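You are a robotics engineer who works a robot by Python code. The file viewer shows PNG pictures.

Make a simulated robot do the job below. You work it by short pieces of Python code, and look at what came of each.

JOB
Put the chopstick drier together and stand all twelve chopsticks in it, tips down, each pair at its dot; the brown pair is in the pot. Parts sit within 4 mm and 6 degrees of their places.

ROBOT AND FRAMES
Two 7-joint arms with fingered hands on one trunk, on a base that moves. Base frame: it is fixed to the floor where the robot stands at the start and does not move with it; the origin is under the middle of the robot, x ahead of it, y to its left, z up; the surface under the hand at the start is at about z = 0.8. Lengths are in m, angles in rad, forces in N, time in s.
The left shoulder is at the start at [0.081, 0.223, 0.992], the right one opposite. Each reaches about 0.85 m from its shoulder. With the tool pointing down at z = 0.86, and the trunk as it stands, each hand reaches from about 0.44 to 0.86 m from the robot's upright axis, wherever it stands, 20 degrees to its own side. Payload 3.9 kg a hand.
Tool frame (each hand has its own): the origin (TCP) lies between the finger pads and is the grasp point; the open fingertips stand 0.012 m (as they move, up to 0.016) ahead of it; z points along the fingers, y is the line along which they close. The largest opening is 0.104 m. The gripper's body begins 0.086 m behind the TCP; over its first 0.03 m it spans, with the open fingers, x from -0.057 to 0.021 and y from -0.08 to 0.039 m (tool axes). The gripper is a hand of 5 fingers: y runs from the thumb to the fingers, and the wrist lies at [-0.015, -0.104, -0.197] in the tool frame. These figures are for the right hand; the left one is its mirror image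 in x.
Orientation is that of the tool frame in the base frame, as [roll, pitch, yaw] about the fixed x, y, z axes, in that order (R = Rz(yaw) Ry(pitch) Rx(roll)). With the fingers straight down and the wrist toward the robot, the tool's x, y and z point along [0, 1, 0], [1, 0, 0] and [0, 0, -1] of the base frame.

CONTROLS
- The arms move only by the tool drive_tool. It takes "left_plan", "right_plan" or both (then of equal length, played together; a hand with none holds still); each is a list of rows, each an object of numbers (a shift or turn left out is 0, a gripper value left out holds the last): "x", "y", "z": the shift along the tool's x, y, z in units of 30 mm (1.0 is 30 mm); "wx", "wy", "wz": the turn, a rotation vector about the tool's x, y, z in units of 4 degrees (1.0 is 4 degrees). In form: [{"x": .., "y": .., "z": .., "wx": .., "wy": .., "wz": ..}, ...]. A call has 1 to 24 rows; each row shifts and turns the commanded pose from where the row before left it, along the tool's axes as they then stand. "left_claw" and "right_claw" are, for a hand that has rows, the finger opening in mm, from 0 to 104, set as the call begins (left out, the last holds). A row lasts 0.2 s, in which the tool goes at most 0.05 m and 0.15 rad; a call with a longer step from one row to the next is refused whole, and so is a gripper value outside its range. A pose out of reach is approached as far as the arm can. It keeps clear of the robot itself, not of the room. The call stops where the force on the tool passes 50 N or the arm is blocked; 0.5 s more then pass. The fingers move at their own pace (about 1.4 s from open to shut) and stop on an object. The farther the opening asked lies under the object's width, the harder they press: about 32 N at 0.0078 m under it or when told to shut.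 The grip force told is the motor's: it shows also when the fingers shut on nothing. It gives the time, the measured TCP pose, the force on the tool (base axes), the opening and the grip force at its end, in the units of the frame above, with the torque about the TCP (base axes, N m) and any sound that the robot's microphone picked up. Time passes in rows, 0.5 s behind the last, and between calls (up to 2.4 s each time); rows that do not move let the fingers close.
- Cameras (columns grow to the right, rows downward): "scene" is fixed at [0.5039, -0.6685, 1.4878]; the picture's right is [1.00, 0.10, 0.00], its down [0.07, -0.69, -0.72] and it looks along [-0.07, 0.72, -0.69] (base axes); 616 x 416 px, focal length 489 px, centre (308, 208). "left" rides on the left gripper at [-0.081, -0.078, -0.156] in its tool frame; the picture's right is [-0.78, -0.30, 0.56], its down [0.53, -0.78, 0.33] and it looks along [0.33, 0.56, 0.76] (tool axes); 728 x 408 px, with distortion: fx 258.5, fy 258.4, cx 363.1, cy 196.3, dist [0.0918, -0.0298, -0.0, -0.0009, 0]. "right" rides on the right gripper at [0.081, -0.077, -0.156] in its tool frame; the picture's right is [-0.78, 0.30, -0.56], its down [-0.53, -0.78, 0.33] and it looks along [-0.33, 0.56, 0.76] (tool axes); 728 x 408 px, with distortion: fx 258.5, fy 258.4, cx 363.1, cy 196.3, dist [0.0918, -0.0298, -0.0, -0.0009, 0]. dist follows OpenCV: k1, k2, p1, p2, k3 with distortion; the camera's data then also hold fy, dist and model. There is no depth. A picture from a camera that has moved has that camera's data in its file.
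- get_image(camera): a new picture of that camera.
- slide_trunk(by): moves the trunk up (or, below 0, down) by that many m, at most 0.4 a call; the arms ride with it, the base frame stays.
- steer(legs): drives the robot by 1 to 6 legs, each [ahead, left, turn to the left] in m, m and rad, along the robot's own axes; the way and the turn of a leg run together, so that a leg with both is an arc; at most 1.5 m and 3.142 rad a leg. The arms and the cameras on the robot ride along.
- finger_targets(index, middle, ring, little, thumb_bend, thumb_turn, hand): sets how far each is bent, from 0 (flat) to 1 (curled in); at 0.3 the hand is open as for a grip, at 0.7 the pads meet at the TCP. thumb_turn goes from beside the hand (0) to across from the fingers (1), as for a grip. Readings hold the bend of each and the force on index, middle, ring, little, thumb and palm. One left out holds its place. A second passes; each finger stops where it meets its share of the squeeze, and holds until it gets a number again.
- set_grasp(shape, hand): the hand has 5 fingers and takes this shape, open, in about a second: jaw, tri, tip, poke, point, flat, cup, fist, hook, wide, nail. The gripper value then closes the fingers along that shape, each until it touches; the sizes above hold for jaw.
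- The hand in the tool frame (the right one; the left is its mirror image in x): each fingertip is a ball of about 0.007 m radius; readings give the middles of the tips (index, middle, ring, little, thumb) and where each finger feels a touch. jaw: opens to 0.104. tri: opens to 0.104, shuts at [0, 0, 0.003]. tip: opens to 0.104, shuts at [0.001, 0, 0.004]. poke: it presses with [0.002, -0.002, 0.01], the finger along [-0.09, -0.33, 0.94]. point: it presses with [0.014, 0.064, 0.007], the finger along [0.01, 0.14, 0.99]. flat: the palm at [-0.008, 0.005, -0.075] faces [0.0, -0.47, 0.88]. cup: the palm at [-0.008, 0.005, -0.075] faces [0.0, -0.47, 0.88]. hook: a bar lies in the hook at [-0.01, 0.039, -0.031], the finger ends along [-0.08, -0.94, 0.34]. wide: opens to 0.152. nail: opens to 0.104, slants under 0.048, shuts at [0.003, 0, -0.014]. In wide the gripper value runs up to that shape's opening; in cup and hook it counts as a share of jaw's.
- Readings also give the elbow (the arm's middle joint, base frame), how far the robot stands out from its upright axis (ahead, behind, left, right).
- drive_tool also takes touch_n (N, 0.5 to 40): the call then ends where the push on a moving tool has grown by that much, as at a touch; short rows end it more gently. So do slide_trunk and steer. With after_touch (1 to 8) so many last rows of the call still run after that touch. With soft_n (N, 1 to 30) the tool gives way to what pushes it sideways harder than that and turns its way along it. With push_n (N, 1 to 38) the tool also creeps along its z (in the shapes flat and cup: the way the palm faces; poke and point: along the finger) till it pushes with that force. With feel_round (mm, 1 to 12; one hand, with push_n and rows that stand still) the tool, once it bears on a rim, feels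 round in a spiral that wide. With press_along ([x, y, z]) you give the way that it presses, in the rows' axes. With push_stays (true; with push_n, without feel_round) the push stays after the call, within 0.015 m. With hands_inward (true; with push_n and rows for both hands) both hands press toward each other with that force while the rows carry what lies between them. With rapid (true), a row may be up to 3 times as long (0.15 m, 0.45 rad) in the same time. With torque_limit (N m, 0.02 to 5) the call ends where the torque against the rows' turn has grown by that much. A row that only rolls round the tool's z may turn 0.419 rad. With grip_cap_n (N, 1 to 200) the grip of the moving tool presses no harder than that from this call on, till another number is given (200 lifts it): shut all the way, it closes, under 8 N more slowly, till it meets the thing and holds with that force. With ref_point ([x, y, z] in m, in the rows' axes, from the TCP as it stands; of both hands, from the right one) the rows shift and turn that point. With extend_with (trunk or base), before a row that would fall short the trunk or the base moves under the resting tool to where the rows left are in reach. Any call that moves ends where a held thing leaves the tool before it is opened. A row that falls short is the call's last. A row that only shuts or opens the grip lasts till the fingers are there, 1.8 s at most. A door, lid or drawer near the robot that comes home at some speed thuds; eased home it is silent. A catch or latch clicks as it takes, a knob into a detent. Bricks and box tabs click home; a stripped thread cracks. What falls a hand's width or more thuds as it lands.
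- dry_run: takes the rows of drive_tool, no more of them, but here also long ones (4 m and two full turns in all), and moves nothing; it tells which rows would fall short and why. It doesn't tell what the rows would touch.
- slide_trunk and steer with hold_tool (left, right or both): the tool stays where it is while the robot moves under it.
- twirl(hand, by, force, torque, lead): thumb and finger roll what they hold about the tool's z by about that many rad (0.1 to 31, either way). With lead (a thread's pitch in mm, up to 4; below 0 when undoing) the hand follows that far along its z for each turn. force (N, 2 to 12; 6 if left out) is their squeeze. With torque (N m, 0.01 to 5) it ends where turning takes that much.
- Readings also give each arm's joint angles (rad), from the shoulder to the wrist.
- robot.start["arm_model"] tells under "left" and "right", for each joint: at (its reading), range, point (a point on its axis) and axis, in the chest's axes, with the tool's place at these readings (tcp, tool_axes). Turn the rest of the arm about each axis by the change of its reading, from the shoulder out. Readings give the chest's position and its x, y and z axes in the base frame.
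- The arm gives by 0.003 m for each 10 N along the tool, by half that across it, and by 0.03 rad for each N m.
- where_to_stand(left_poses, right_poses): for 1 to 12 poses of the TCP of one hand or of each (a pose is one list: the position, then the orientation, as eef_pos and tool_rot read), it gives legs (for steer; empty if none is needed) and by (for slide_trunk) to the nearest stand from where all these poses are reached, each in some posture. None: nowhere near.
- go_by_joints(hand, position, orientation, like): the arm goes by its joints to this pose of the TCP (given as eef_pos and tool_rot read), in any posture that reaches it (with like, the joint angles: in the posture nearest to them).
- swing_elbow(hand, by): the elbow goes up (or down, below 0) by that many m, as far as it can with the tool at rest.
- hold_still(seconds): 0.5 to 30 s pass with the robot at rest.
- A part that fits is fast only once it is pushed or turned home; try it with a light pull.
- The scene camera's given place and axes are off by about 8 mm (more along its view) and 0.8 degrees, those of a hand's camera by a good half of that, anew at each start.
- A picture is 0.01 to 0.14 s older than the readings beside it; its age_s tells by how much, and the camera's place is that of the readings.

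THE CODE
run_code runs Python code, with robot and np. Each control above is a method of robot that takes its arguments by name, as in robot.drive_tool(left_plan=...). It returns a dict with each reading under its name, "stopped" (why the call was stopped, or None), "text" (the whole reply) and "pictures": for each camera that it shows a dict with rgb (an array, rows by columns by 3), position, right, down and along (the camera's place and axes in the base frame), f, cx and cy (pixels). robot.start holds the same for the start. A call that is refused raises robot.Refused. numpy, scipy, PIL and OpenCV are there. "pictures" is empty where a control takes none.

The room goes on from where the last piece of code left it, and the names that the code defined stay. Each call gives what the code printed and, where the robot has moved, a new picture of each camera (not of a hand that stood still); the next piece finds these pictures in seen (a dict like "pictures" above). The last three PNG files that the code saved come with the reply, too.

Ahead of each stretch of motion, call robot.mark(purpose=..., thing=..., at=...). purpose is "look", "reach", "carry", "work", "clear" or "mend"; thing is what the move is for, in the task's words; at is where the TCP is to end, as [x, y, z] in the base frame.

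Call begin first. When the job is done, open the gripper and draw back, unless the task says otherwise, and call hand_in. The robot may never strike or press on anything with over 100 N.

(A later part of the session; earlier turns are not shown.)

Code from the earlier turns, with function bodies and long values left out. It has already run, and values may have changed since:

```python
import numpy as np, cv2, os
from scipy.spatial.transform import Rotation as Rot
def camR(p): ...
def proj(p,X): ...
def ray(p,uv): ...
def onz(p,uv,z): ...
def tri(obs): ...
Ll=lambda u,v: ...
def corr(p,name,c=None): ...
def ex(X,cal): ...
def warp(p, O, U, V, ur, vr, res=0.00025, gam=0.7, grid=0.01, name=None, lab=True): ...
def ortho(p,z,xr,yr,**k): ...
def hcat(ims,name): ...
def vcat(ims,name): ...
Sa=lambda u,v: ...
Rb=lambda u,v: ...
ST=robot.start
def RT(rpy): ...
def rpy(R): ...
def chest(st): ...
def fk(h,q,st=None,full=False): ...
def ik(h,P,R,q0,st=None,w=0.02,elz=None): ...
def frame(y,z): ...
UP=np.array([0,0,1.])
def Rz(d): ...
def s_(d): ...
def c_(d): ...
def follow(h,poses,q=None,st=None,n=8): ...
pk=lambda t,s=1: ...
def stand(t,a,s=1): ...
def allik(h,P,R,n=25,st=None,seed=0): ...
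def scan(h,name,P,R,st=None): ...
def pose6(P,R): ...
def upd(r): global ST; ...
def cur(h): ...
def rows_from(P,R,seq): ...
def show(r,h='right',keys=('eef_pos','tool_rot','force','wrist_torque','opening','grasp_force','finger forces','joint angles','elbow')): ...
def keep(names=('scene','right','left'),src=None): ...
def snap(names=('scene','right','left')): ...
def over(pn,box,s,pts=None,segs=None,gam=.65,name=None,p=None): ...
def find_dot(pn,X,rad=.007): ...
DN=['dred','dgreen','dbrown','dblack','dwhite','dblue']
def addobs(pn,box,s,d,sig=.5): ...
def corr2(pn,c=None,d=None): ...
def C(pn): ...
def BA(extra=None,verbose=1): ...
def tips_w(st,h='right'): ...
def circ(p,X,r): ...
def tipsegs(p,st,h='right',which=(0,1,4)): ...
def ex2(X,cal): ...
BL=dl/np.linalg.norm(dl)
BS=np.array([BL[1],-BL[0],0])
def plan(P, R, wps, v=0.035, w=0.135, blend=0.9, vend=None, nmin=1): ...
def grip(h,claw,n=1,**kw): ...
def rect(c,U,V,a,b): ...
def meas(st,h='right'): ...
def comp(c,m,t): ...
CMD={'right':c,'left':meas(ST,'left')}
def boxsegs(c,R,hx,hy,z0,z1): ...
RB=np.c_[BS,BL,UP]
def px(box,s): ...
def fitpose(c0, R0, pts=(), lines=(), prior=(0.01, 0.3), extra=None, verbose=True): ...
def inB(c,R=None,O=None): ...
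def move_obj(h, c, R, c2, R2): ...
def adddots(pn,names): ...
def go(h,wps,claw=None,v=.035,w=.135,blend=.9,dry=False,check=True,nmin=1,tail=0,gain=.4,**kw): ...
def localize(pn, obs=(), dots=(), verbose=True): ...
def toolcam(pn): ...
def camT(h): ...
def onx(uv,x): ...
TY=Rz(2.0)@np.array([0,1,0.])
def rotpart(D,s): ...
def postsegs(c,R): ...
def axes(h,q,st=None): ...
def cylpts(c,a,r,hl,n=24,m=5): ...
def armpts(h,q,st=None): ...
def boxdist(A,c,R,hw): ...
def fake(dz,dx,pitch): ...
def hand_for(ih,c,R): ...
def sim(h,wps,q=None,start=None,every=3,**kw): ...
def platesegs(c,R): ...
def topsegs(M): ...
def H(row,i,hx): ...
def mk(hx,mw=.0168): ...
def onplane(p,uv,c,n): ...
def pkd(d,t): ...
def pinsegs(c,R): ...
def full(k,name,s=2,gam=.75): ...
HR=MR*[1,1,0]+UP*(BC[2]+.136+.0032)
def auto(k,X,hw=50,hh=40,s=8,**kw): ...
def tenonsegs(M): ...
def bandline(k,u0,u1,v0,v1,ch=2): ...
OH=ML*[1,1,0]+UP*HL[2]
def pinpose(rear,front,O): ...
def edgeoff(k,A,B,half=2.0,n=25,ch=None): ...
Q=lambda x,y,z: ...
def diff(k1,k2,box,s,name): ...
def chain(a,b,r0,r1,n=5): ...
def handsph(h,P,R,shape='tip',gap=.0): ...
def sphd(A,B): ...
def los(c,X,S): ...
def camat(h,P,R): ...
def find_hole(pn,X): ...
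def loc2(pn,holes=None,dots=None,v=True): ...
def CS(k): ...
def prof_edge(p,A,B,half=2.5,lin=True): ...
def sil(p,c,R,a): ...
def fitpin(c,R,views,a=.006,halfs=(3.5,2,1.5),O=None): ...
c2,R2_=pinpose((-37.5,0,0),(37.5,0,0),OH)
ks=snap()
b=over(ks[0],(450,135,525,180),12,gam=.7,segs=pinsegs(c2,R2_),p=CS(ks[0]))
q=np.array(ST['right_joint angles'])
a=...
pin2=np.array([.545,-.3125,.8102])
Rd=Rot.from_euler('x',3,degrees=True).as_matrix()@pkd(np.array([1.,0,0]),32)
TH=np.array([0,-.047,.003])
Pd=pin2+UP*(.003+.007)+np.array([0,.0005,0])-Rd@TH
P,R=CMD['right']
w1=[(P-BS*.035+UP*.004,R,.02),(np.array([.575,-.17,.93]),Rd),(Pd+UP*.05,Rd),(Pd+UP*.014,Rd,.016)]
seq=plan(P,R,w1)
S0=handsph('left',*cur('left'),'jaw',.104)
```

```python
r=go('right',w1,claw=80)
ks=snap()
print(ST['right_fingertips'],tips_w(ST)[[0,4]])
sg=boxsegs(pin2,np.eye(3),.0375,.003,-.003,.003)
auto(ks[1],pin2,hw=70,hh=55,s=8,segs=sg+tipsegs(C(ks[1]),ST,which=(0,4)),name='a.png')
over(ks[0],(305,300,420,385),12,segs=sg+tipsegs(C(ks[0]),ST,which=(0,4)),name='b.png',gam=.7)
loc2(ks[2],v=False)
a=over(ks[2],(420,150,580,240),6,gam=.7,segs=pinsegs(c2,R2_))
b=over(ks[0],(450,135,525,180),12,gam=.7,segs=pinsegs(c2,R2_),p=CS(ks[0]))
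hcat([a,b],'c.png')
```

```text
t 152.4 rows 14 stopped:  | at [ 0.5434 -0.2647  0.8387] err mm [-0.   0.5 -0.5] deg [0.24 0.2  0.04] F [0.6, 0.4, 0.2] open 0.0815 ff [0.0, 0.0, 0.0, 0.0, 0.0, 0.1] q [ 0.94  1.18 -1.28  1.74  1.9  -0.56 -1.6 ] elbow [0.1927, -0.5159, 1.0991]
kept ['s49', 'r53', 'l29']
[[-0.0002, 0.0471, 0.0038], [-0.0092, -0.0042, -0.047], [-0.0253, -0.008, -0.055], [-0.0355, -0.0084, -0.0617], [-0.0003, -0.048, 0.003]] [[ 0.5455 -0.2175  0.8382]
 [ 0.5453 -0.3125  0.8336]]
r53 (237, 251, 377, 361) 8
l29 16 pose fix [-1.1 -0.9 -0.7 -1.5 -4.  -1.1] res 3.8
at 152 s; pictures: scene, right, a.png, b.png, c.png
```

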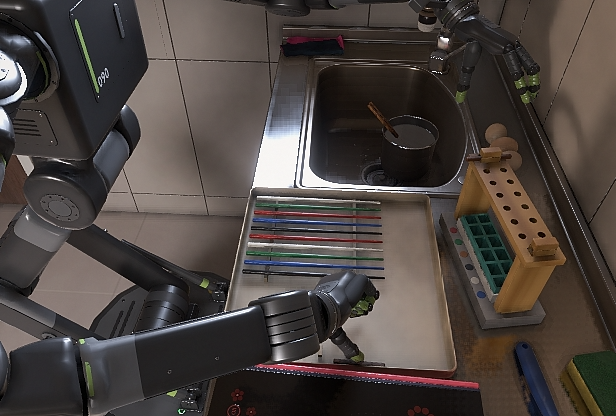

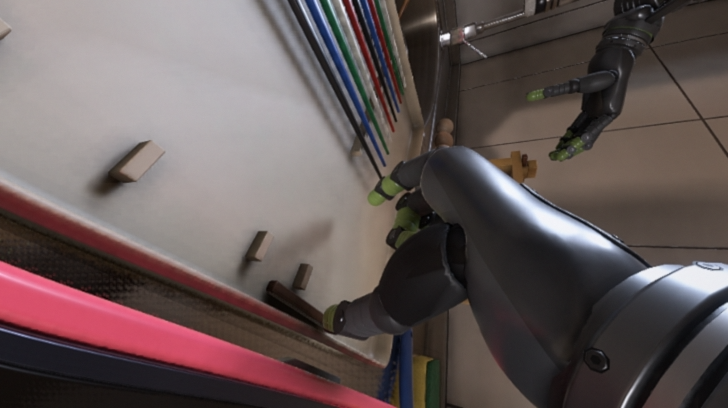

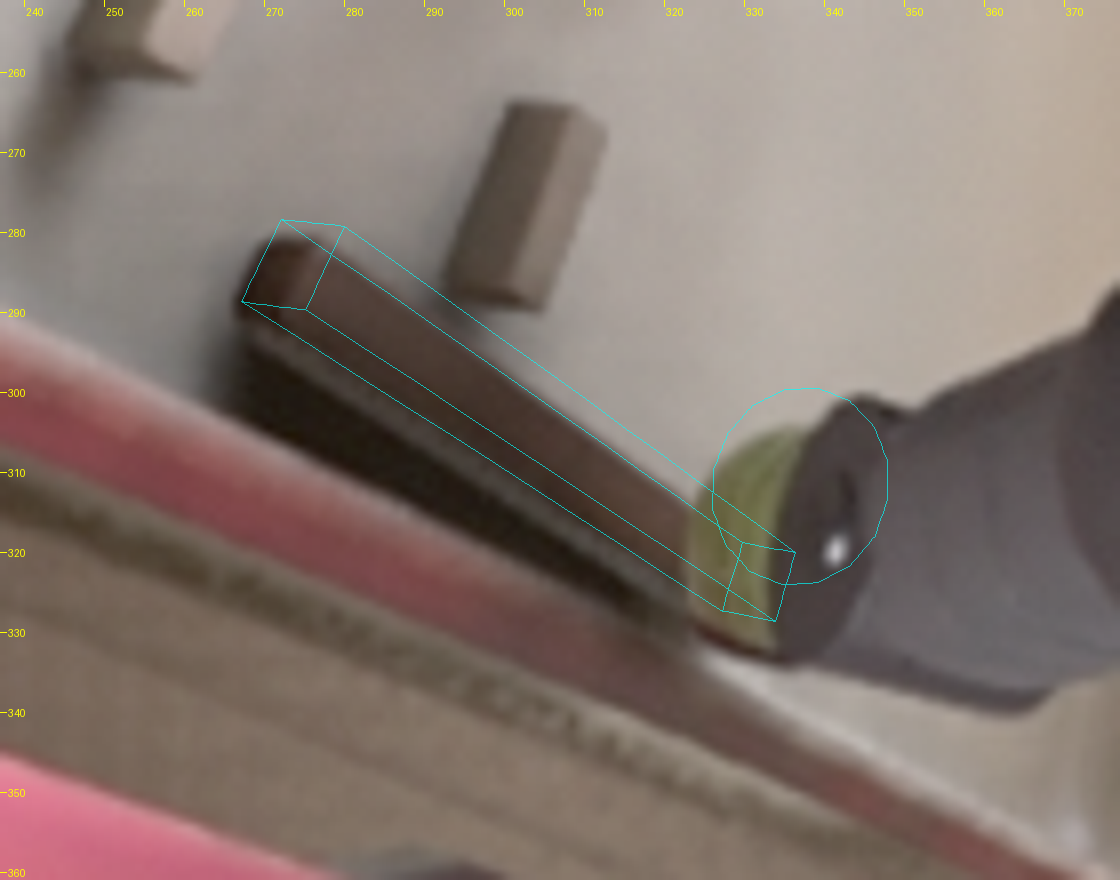

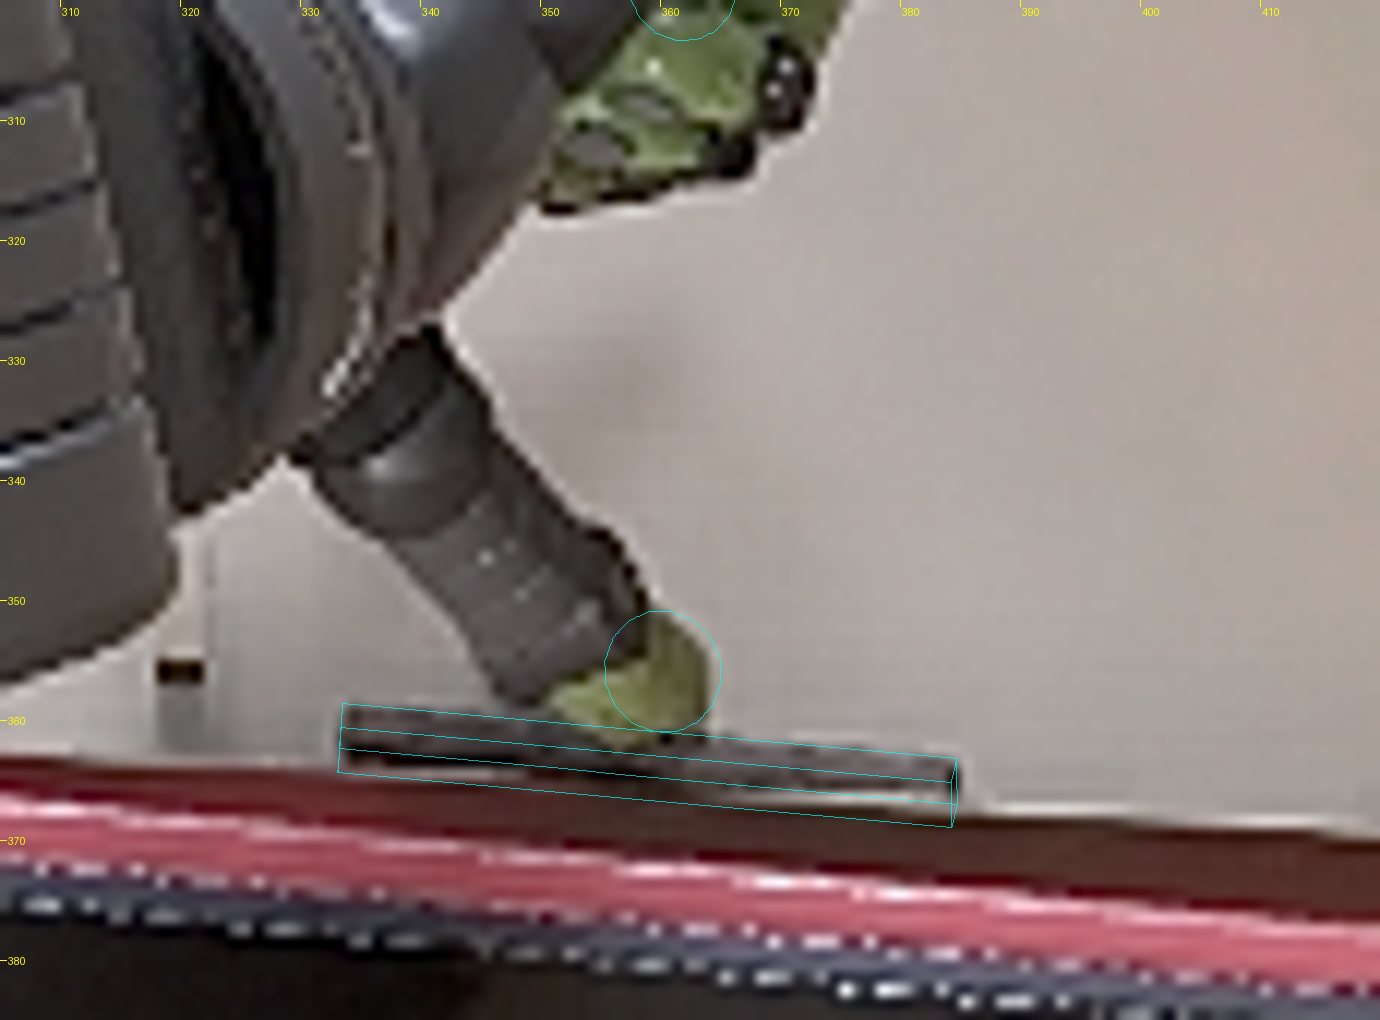

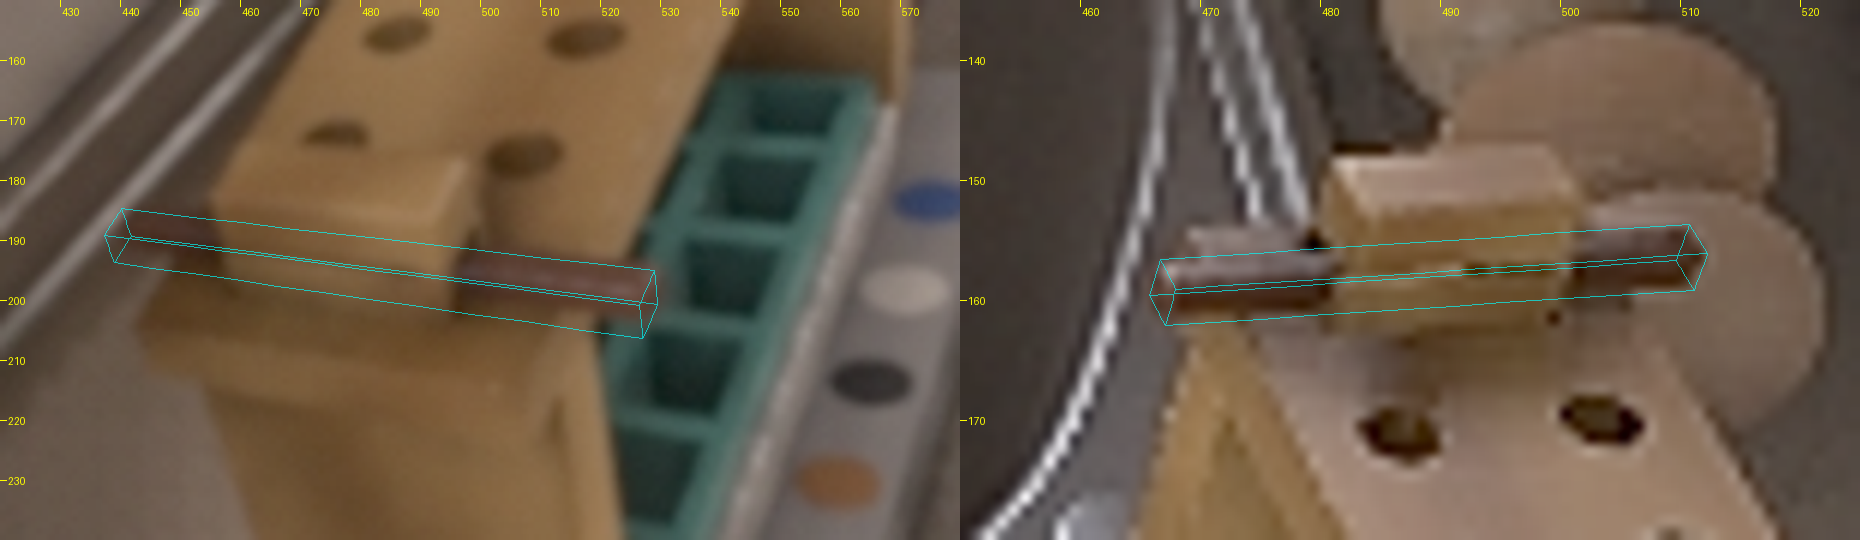

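```python
P,R=CMD['right']; tb=tips_w(ST)[4]
tgt=P+np.array([.0005,-.3110-tb[1],.8188-tb[2]])
r=go('right',[(tgt,R,.004)],blend=.5,touch_n=3.5,gain=0,check=False)
print(ST['right_fingertips'][4],ST.get('right_touch'),tips_w(ST)[[0,4]])
if ST.get('right_touch') and ST['right_touch'][4]: print(cur('right')[0]+cur('right')[1]@np.array(ST['right_touch'][4]))
ks=snap(('scene','right'))
auto(ks[1],pin2,hw=70,hh=55,s=8,segs=sg+tipsegs(C(ks[1]),ST,which=(0,4)),name='a.png')
```

```text
t 153.7 rows 5 stopped:  | at [ 0.5436 -0.2651  0.8238] err mm [-0.3 -1.6 -0.4] deg [0.15 0.12 0.02] F [0.5, 0.4, 0.2] open 0.0815 ff [0.0, 0.1, 0.0, 0.0, 0.0, 0.0] q [ 0.91  1.15 -1.28  1.7   1.91 -0.54 -1.63] elbow [0.2002, -0.5166, 1.0911]
[-0.0003, -0.048, 0.003] None [[ 0.5457 -0.2179  0.8233]
 [ 0.5455 -0.3129  0.8187]]
kept ['s50', 'r54']
r54 (254, 259, 394, 369) 8
at 154 s; pictures: scene, right, a.png
```

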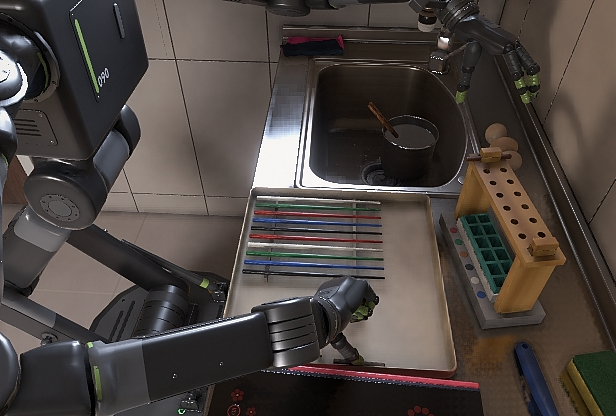

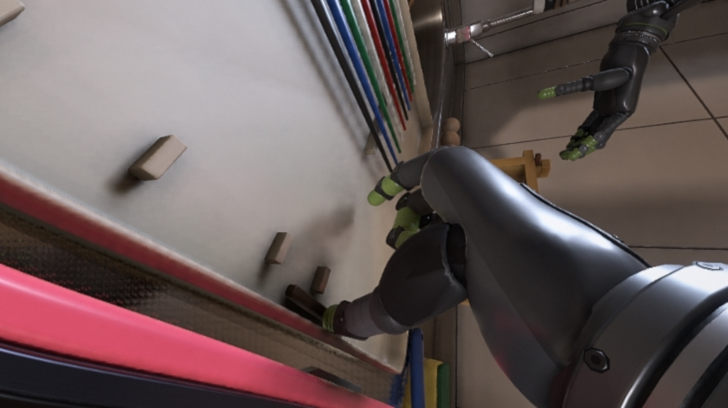

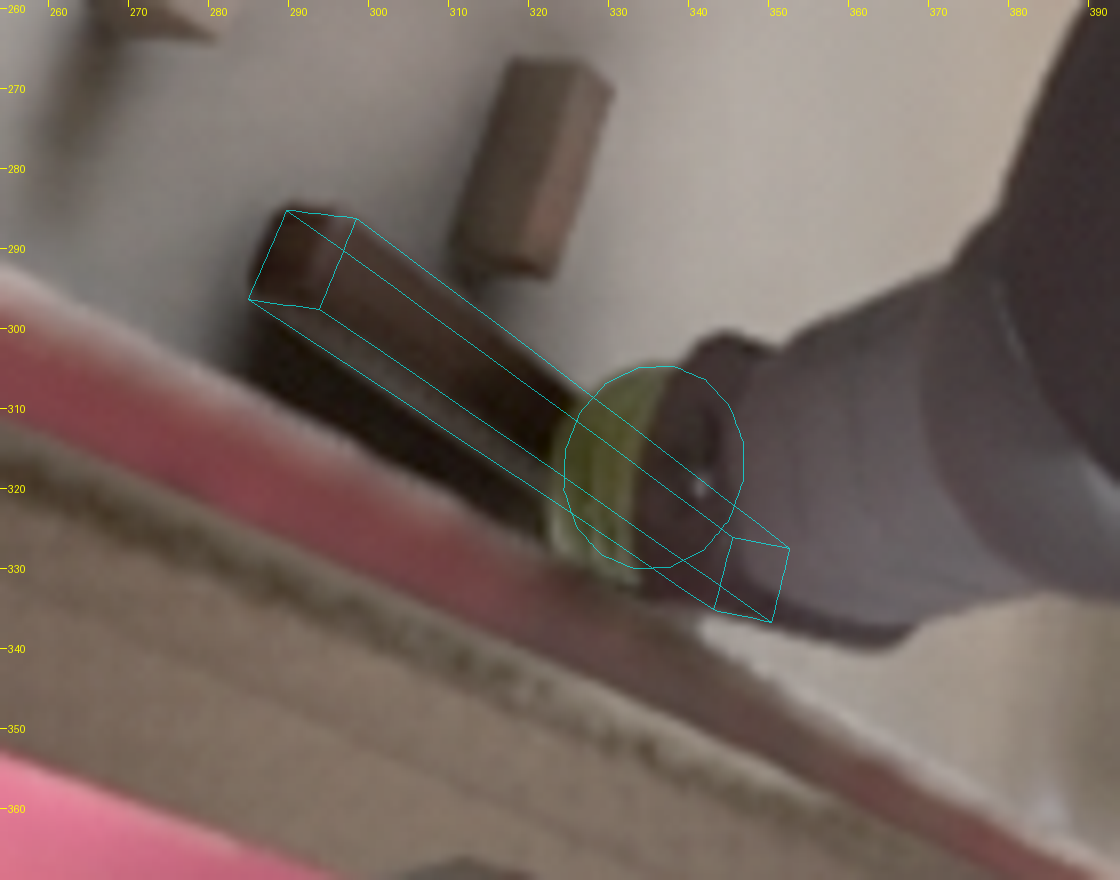

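```python
P,R=CMD['right']; pa=list(R.T@-UP)
robot.mark(purpose='work',thing='pin',at=list(P+np.array([.04,.06,-.003])))
r=go('right',[(P-UP*.0015+np.array([0,.0005,0]),R,.001)],blend=.3,tail=2,push_n=2.5,press_along=pa,check=False)
print(ST['right_fingertips'][4],ST.get('right_touch'),tips_w(ST)[[0,4]])
if ST.get('right_touch') and ST['right_touch'][4]: print(cur('right')[0]+cur('right')[1]@np.array(ST['right_touch'][4]))
ks=snap(('scene','right'))
auto(ks[1],pin2,hw=70,hh=55,s=8,segs=sg+tipsegs(C(ks[1]),ST,which=(0,4)),name='a.png')
```

```text
t 155.1 rows 5 stopped:  | at [ 0.5423 -0.2636  0.8223] err mm [-1.6 -0.6 -0.4] deg [-0.24  0.13  0.01] F [0.9, -0.8, 2.3] open 0.0789 ff [0.0, 0.0, 0.0, 0.1, 2.0, 0.1] q [ 0.91  1.15 -1.28  1.7   1.9  -0.54 -1.63] elbow [0.1976, -0.5119, 1.0889]
[-0.0006, -0.0479, 0.0028] [None, None, None, None, [0.0025, -0.0488, 0.0084]] [[ 0.5445 -0.2164  0.8215]
 [ 0.5443 -0.3113  0.8179]]
[ 0.5446 -0.3119  0.8114]
kept ['s51', 'r55']
r55 (258, 259, 398, 369) 8
at 155 s; pictures: scene, a.png
```

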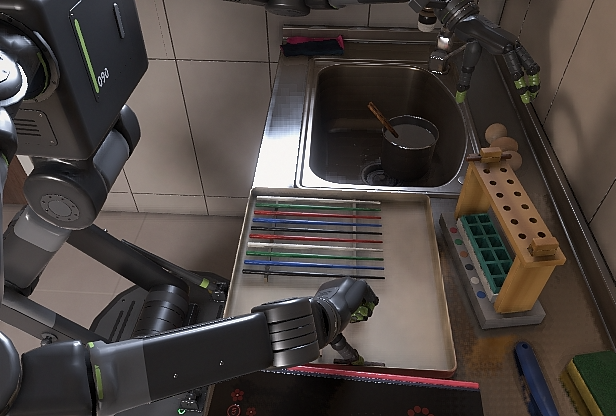

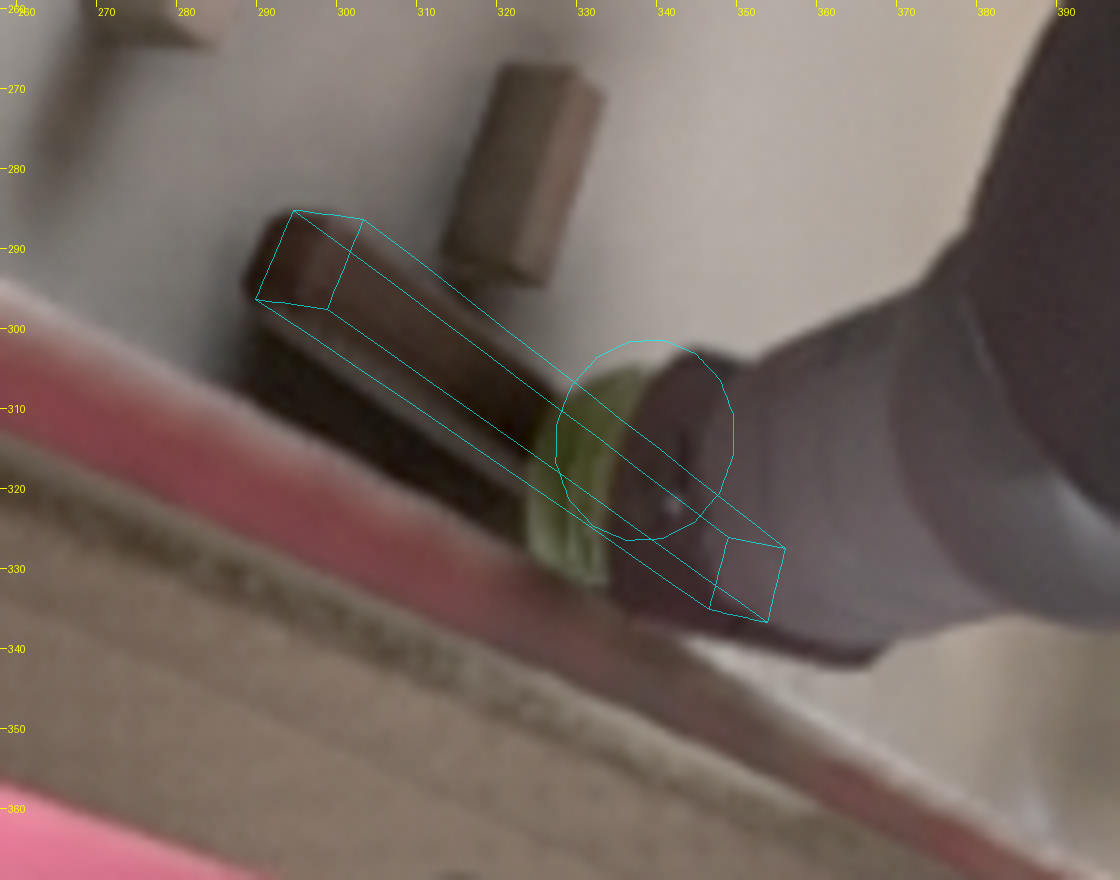

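```python
P,R=CMD['right']; pa=list(R.T@-UP)
r=go('right',[(P+np.array([.036,.002,0]),R,.006)],blend=.6,push_n=2.5,press_along=pa,check=False)
print(ST['right_fingertips'][4],ST.get('right_touch'),tips_w(ST)[[0,4]])
ks=snap(('scene','right'))
p2=pin2+np.array([.036,.002,0]); sg=boxsegs(p2,np.eye(3),.0375,.003,-.003,.003)
a=auto(ks[1],p2,hw=70,hh=55,s=6,segs=sg)[0]
b=over(ks[0],(330,320,430,385),9,segs=sg,gam=.7); hcat([a,b],'a.png')
```

```text
t 157.2 rows 8 stopped:  | at [ 0.5785 -0.2614  0.8232] err mm [0.2 0.2 0.9] deg [ 0.05  0.06 -0.08] F [-0.9, -0.5, 1.8] open 0.0793 ff [0.0, 0.1, 0.1, 0.1, 2.2, 0.0] q [ 0.94  1.05 -1.25  1.57  1.92 -0.61 -1.66] elbow [0.2249, -0.4986, 1.0789]
[0.0, -0.0489, 0.0033] [None, None, None, None, [0.0039, -0.0485, 0.0085]] [[ 0.5807 -0.2142  0.8225]
 [ 0.5802 -0.3101  0.8179]]
kept ['s52', 'r56']
r56 (254, 259, 394, 369) 6
at 157 s; pictures: scene, right, a.png
```

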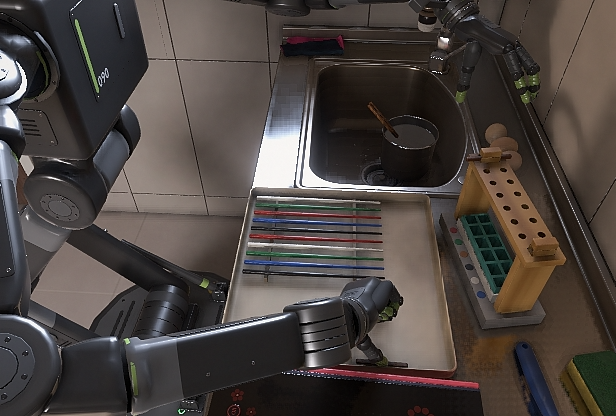

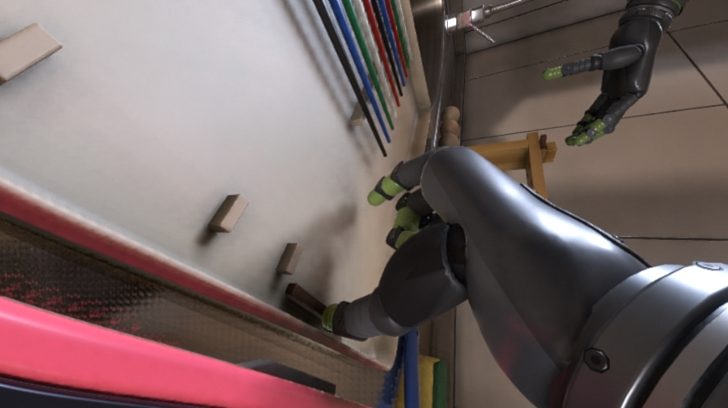

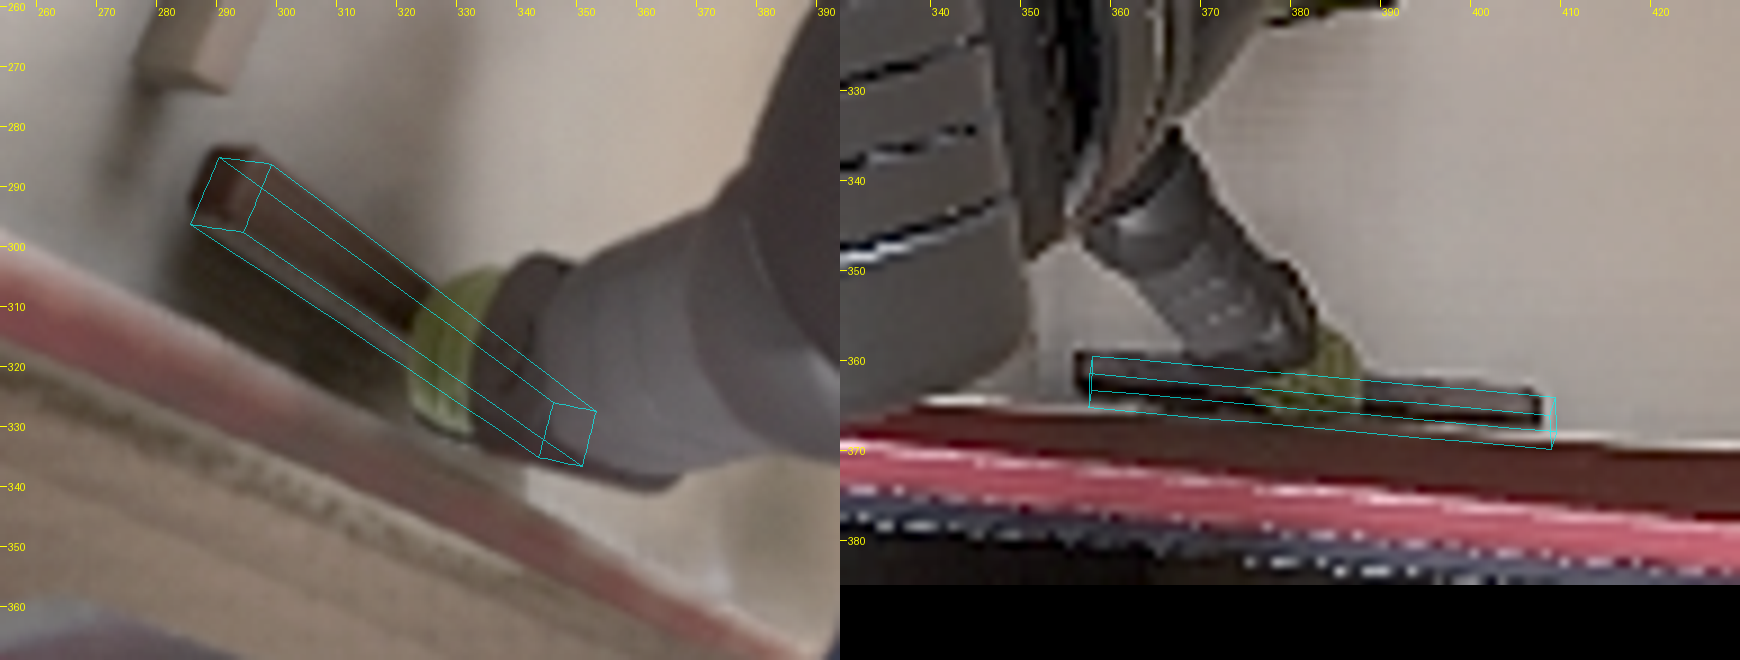

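```python
P,R=CMD['right']; pa=list(R.T@-UP)
r=go('right',[(P+np.array([.018,.029,0]),R,.005)],blend=.6,push_n=2.5,press_along=pa,check=False)
print(ST['right_fingertips'][4],ST.get('right_touch'),tips_w(ST)[[0,4]])
ks=snap(('scene','right'))
p2=pin2+np.array([.034+.018,.002+.029,0]); sg=boxsegs(p2,np.eye(3),.0375,.003,-.003,.003)
a=auto(ks[1],p2,hw=70,hh=55,s=6,segs=sg)[0]
b=over(ks[0],(340,310,440,375),9,segs=sg,gam=.7); hcat([a,b],'a.png')
```

```text
t 159.3 rows 8 stopped:  | at [ 0.597  -0.2338  0.8219] err mm [ 0.5 -1.4 -1.3] deg [-0.05 -0.06  0.08] F [-0.5, -0.3, 2.3] open 0.0802 ff [0.0, 0.0, 0.0, 0.0, 2.5, 0.0] q [ 0.98  0.97 -1.27  1.53  1.84 -0.6  -1.57] elbow [0.2444, -0.4831, 1.0718]
[0.0, -0.0489, 0.0033] [None, None, None, None, [0.0025, -0.0497, 0.0081]] [[ 0.5992 -0.1866  0.8211]
 [ 0.5988 -0.2825  0.8167]]
kept ['s53', 'r57']
r57 (254, 258, 394, 368) 6
at 159 s; pictures: scene, right, a.png
```

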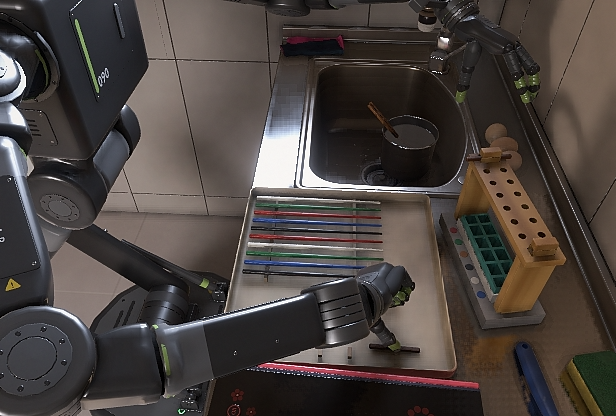

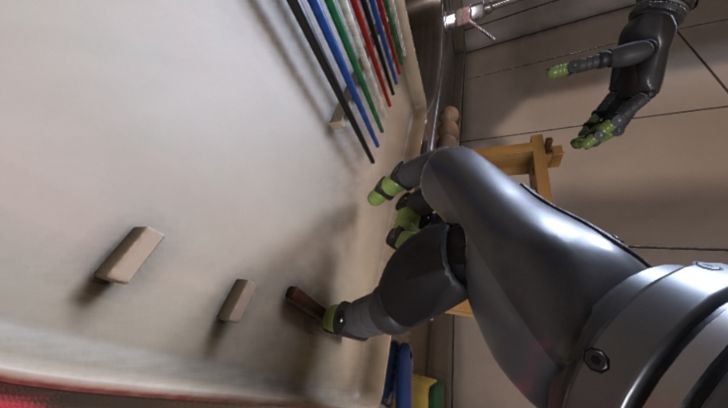

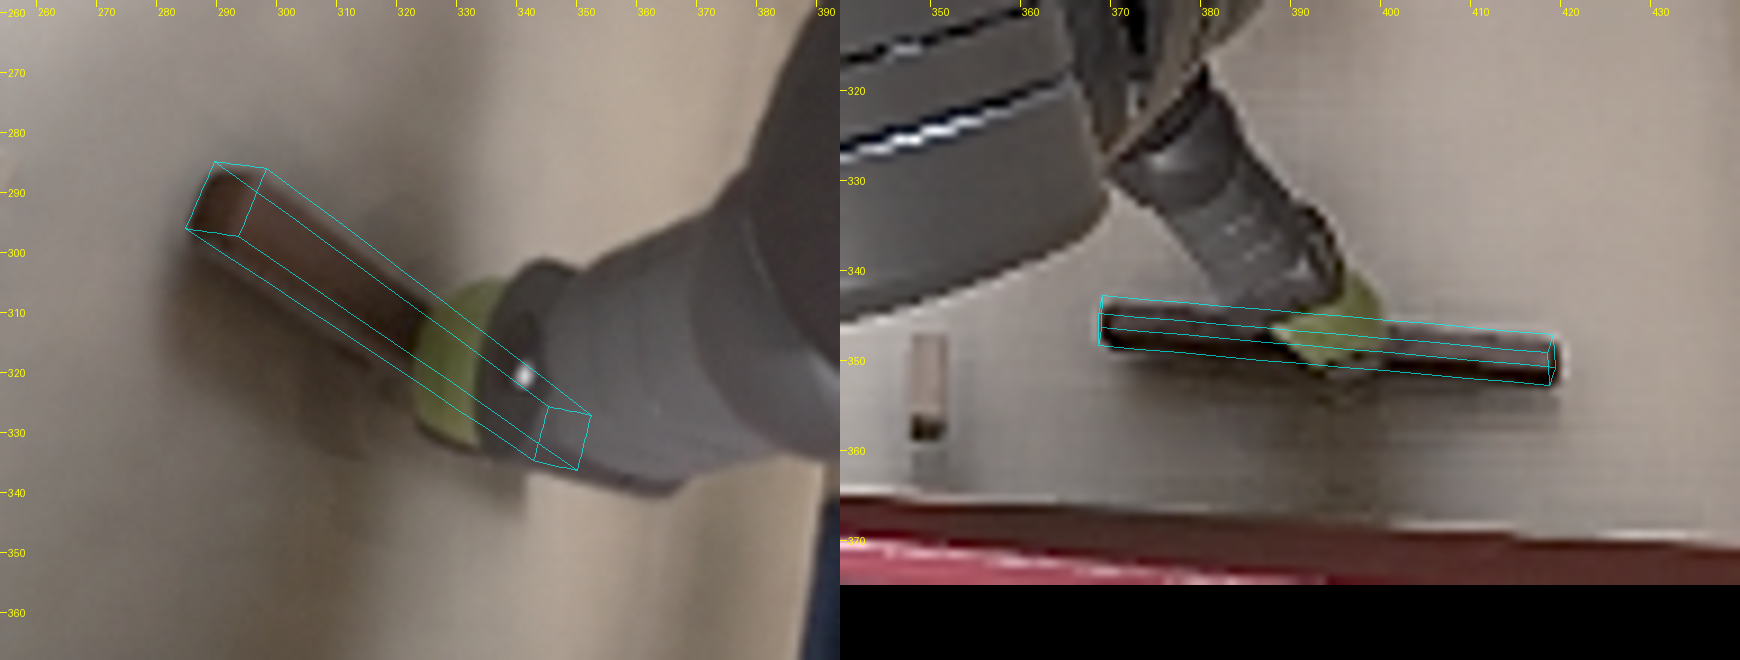

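```python
pin2=np.array([.597,-.2820,.8102]); PD2=Rz(.5)@np.array([1.,0,0]); R2p=pkd(PD2,32)
G2=pin2-.030*PD2+UP*.0035-R2p@np.array([.0003,-.0008,.0035])
robot.mark(purpose='reach',thing='pin',at=list(G2))
P,R=CMD['right']
r=go('right',[(P+UP*.011,R,.012)],blend=.3,check=False)
r=go('right',[(G2+UP*.016+np.array([.002,.002,0]),R2p,.014),(G2+UP*.016,R2p,.002),(G2+UP*.003,R2p,.008)],claw=14,blend=.6)
print(ST['right_fingertips'][0],ST['right_fingertips'][4],ST.get('right_touch'),tips_w(ST)[[0,4]])
ks=snap(('scene','right'))
sg=boxsegs(pin2,frame(np.cross(UP,PD2),UP),.0375,.003,-.003,.003)
a=over(ks[1],(320,205,410,295),8,segs=sg+tipsegs(C(ks[1]),ST,which=(0,4)))
b=over(ks[0],(340,310,440,375),9,segs=sg+tipsegs(C(ks[0]),ST,which=(0,4)),gam=.7); hcat([a,b],'a.png')
```

```text
t 160.3 rows 2 stopped:  | at [ 0.5978 -0.2338  0.833 ] err mm [0.8 0.  0.1] deg [ 0.29 -0.07  0.07] F [-0.3, -0.8, -0.3] open 0.0794 ff [0.1, 0.1, 0.1, 0.0, 0.0, 0.0] q [ 0.99  0.98 -1.26  1.55  1.83 -0.61 -1.55] elbow [0.2404, -0.4867, 1.0745]
t 162.4 rows 9 stopped:  | at [ 0.5654 -0.2811  0.82  ] err mm [0.  0.4 0.2] deg [ 0.18 -0.14 -0.3 ] F [-0.1, 0.8, 0.4] open 0.0151 ff [0.1, 0.0, 0.1, 0.0, 0.0, 0.1] q [ 0.91  1.1  -1.24  1.61  1.86 -0.61 -1.65] elbow [0.2103, -0.505, 1.0817]
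[0.0013, 0.0137, 0.0038] [-0.0003, -0.014, 0.0034] None [[ 0.5663 -0.2674  0.8161]
 [ 0.5675 -0.2951  0.8172]]
kept ['s54', 'r58']
at 162 s; pictures: scene, right, a.png
```

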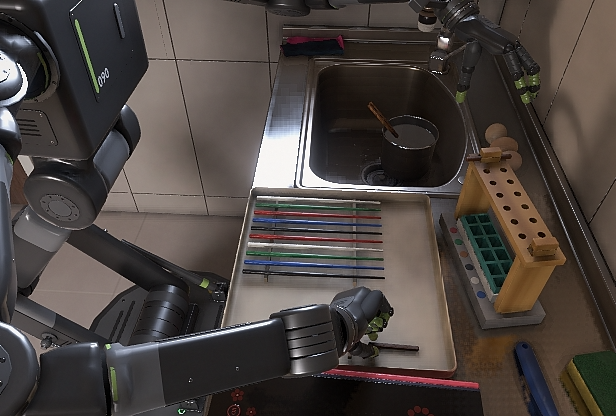

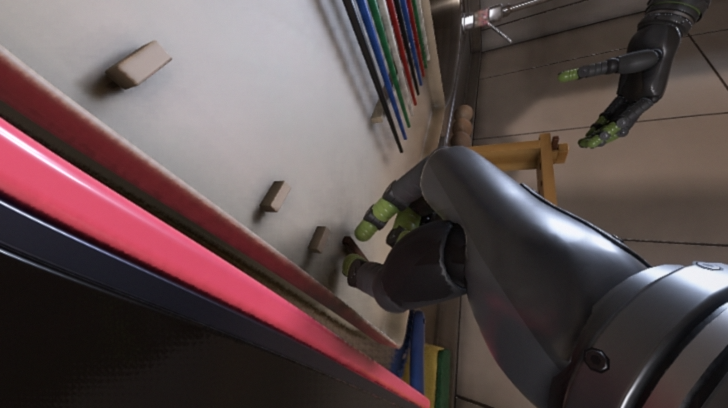

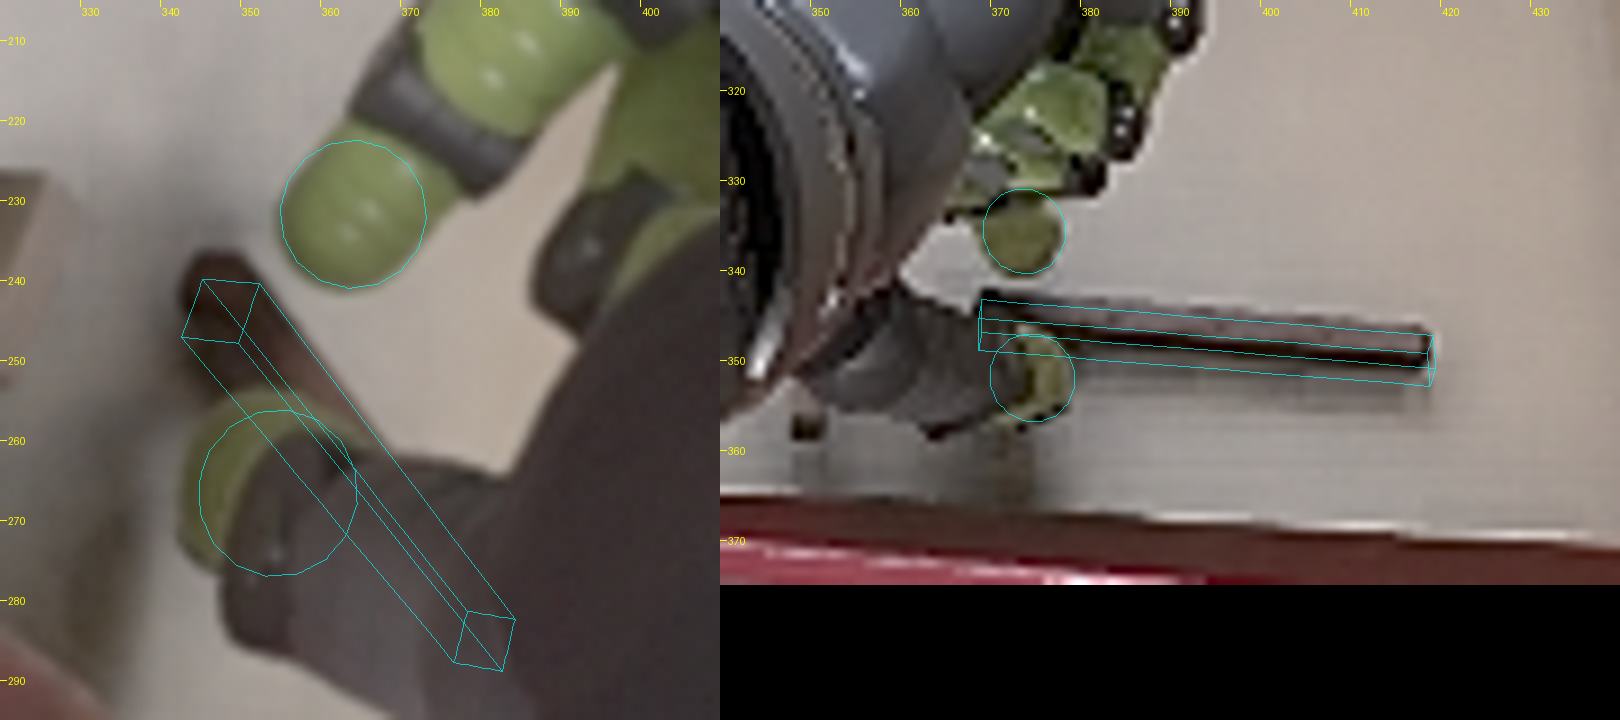

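```python
P,R=CMD['right']; pa=list(R.T@-UP)
r=go('right',[(P-UP*.004+np.array([0,.0008,0]),R,.002)],blend=.3,tail=2,push_n=5,press_along=pa,check=False)
print(ST['right_fingertips'][0],ST['right_fingertips'][4],ST.get('right_touch'),tips_w(ST)[[0,4]])
Pm,Rm=cur('right'); print([Pm+Rm@np.array(t) for t in (ST.get('right_touch') or []) if t])
```

```text
t 164.0 rows 5 stopped:  | at [ 0.565  -0.2793  0.8162] err mm [-0.4  1.2  0.3] deg [ 0.15 -0.14 -0.33] F [-1.8, -0.7, 7.1] open 0.0121 ff [6.0, 0.0, 0.1, 0.0, 1.3, 0.0] q [ 0.9   1.1  -1.23  1.61  1.87 -0.6  -1.66] elbow [0.2078, -0.5043, 1.0851]
[0.0013, 0.0137, 0.0038] [0.0004, -0.0158, 0.0025] [[0.0031, 0.0151, 0.0117], None, None, None, [0.0031, -0.0184, 0.0117]] [[ 0.5659 -0.2656  0.8123]
 [ 0.566  -0.2951  0.8138]]
[array([ 0.5686, -0.2642,  0.8047]), array([ 0.5686, -0.2977,  0.8046])]
at 164 s; pictures: scene, right
```

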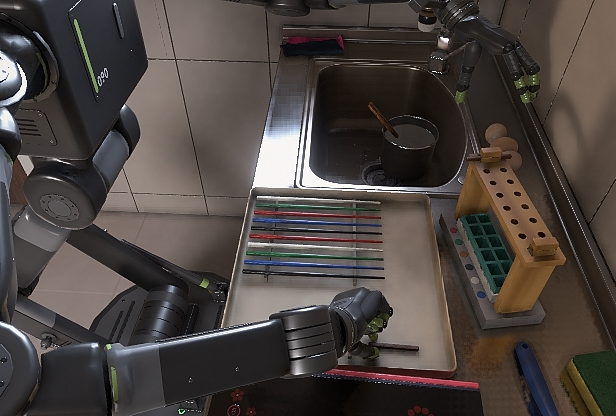

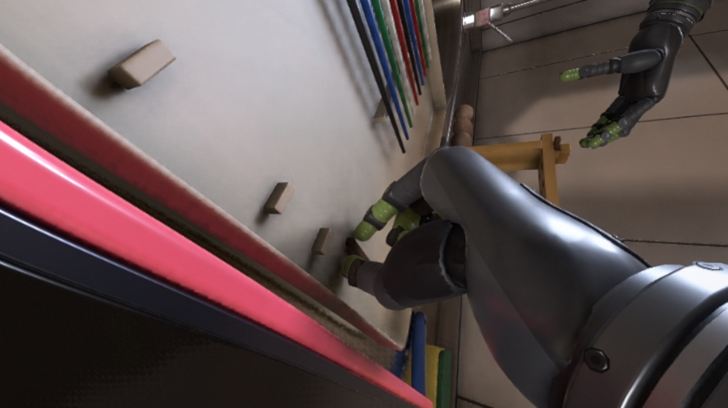

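```python
P,R=CMD['right']; pa=list(R.T@-UP)
r=upd(robot.drive_tool(right_plan=[dict(x=0.)]*3,right_claw=0,grip_cap_n=8,push_n=4,press_along=pa)); CMD['right']=cur('right')
def tinfo(h='right'):
    Pm,Rm=cur(h); T=np.array(ST[h+'_fingertips']); tc=ST.get(h+'_touch') or [None]*5
    print('t',ST['time'],'open',ST[h+'_opening'],'ff',ST[h+'_finger forces'],'F',ST[h+'_force'],'tips',(T[[0,4]]*1000).round(1).tolist(),'dist %.1f'%(np.linalg.norm(T[0]-T[4])*1000),'world',(Pm+T[[0,4]]@Rm.T).round(4).tolist())
    for i in range(5):
        if tc[i]: print('  touch',i,tc[i],'from ball (world mm)',(Rm@(np.array(tc[i])-T[i])*1000).round(1))
tinfo()
ks=snap(('scene','right'))
a=over(ks[1],(325,215,385,275),12,gam=.5)
b=over(ks[0],(350,320,430,370),12,segs=sg,gam=.7); hcat([a,b],'a.png')
```

```text
t 165.1 open 0.0001 ff [8.5, 0.0, 0.1, 0.0, 6.5, 0.0] F [0.4, 0.8, 5.0] tips [[1.4, 7.9, 4.7], [-1.0, -9.5, 3.2]] dist 17.6 world [[0.5672, -0.2712, 0.8127], [0.5685, -0.2886, 0.8152]]
  touch 0 [0.0022, 0.0042, 0.0088] from ball (world mm) [ 1.5 -3.7 -3.9]
  touch 4 [0.0015, -0.0054, 0.0057] from ball (world mm) [-0.8  4.1 -3.4]
kept ['s55', 'r59']
at 165 s; pictures: scene, right, a.png
```

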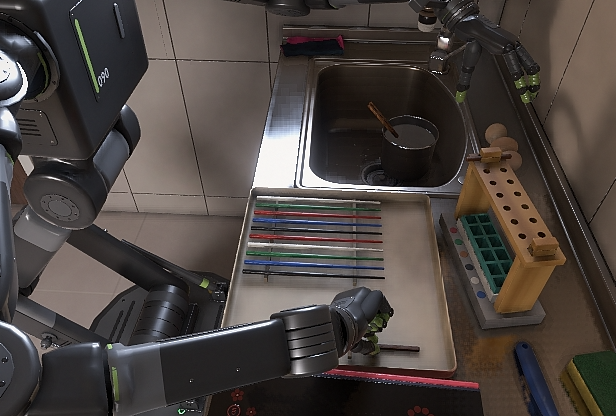

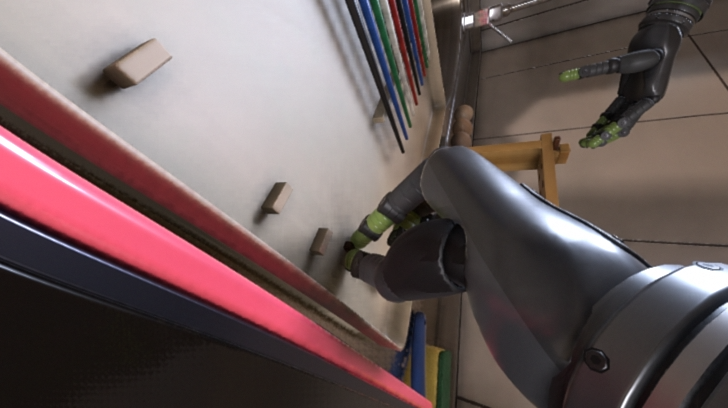

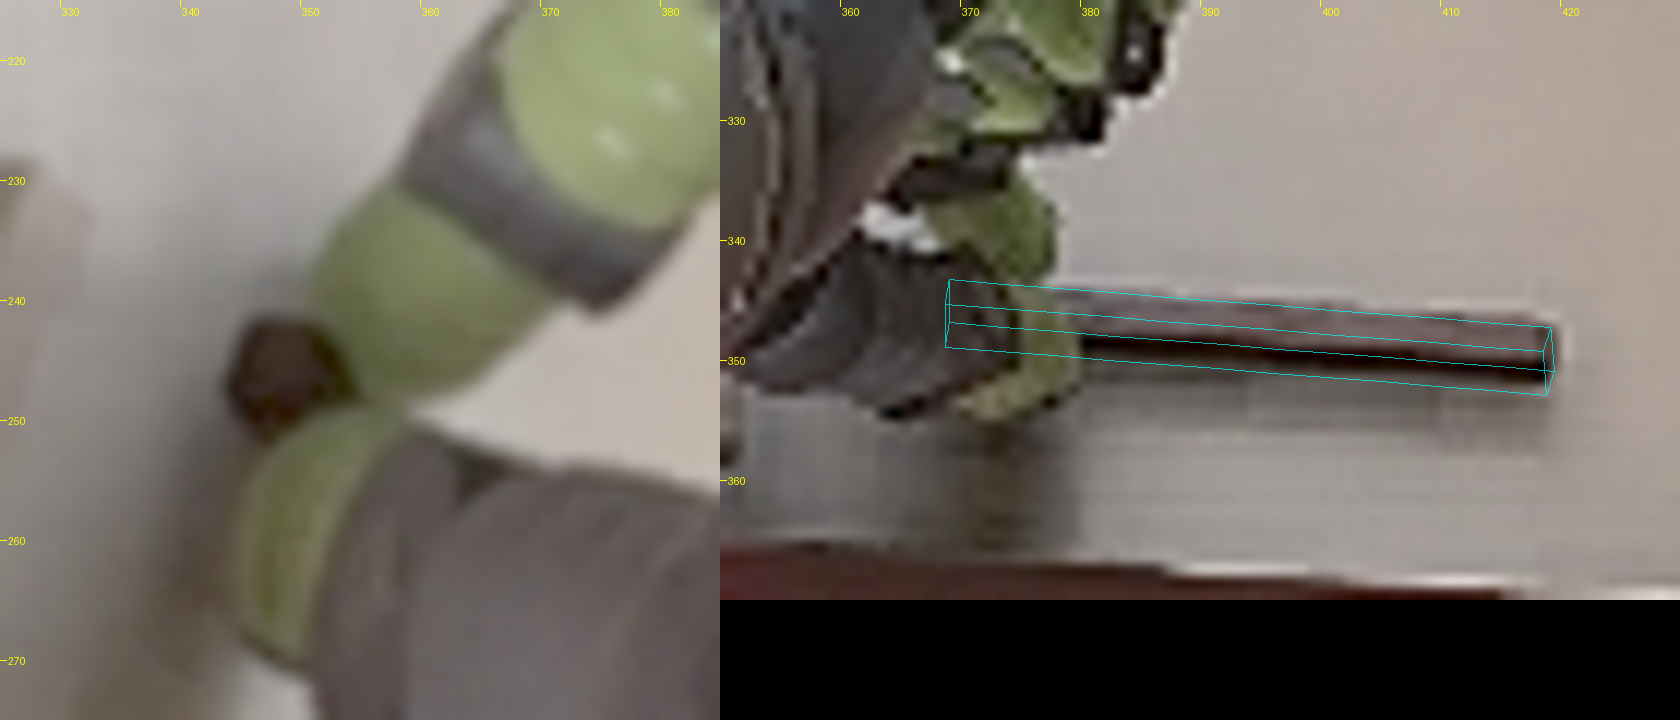

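```python
P,R=CMD['right']; d=np.array([-.0525,-.0145,0])
robot.mark(purpose='carry',thing='pin',at=list(P+d+UP*.008))
r=go('right',[(P+UP*.011+d*.1,R,.008),(P+UP*.0115+d*.85,R,.018),(P+UP*.008+d,R,.008)],blend=.4,check=False,gain=0)
tinfo()
if r['right_finger forces'][0]>2 and not r['stopped']: grip('right',9)
ks=snap(('scene','right'))
a=over(ks[1],(310,205,400,295),8,gam=.5)
b=over(ks[0],(315,320,430,375),9,gam=.7); hcat([a,b],'a.png')
```

```text
t 166.9 rows 6 stopped:  | at [ 0.5123 -0.2949  0.8224] err mm [-1.1 -1.3 -3. ] deg [-0.15  0.06  0.08] F [0.5, 0.5, 0.3] open 0.0001 ff [0.0, 0.1, 0.1, 0.0, 0.0, 0.0] q [ 0.82  1.26 -1.22  1.79  1.87 -0.54 -1.65] elbow [0.1698, -0.5293, 1.105]
t 166.9 open 0.0001 ff [0.0, 0.1, 0.1, 0.0, 0.0, 0.0] F [0.5, 0.5, 0.3] tips [[3.5, 1.4, 3.2], [-2.4, -3.1, 1.7]] dist 7.6 world [[0.511, -0.2935, 0.8178], [0.5153, -0.298, 0.8222]]
kept ['s56', 'r60']
at 167 s; pictures: scene, right, a.png
```

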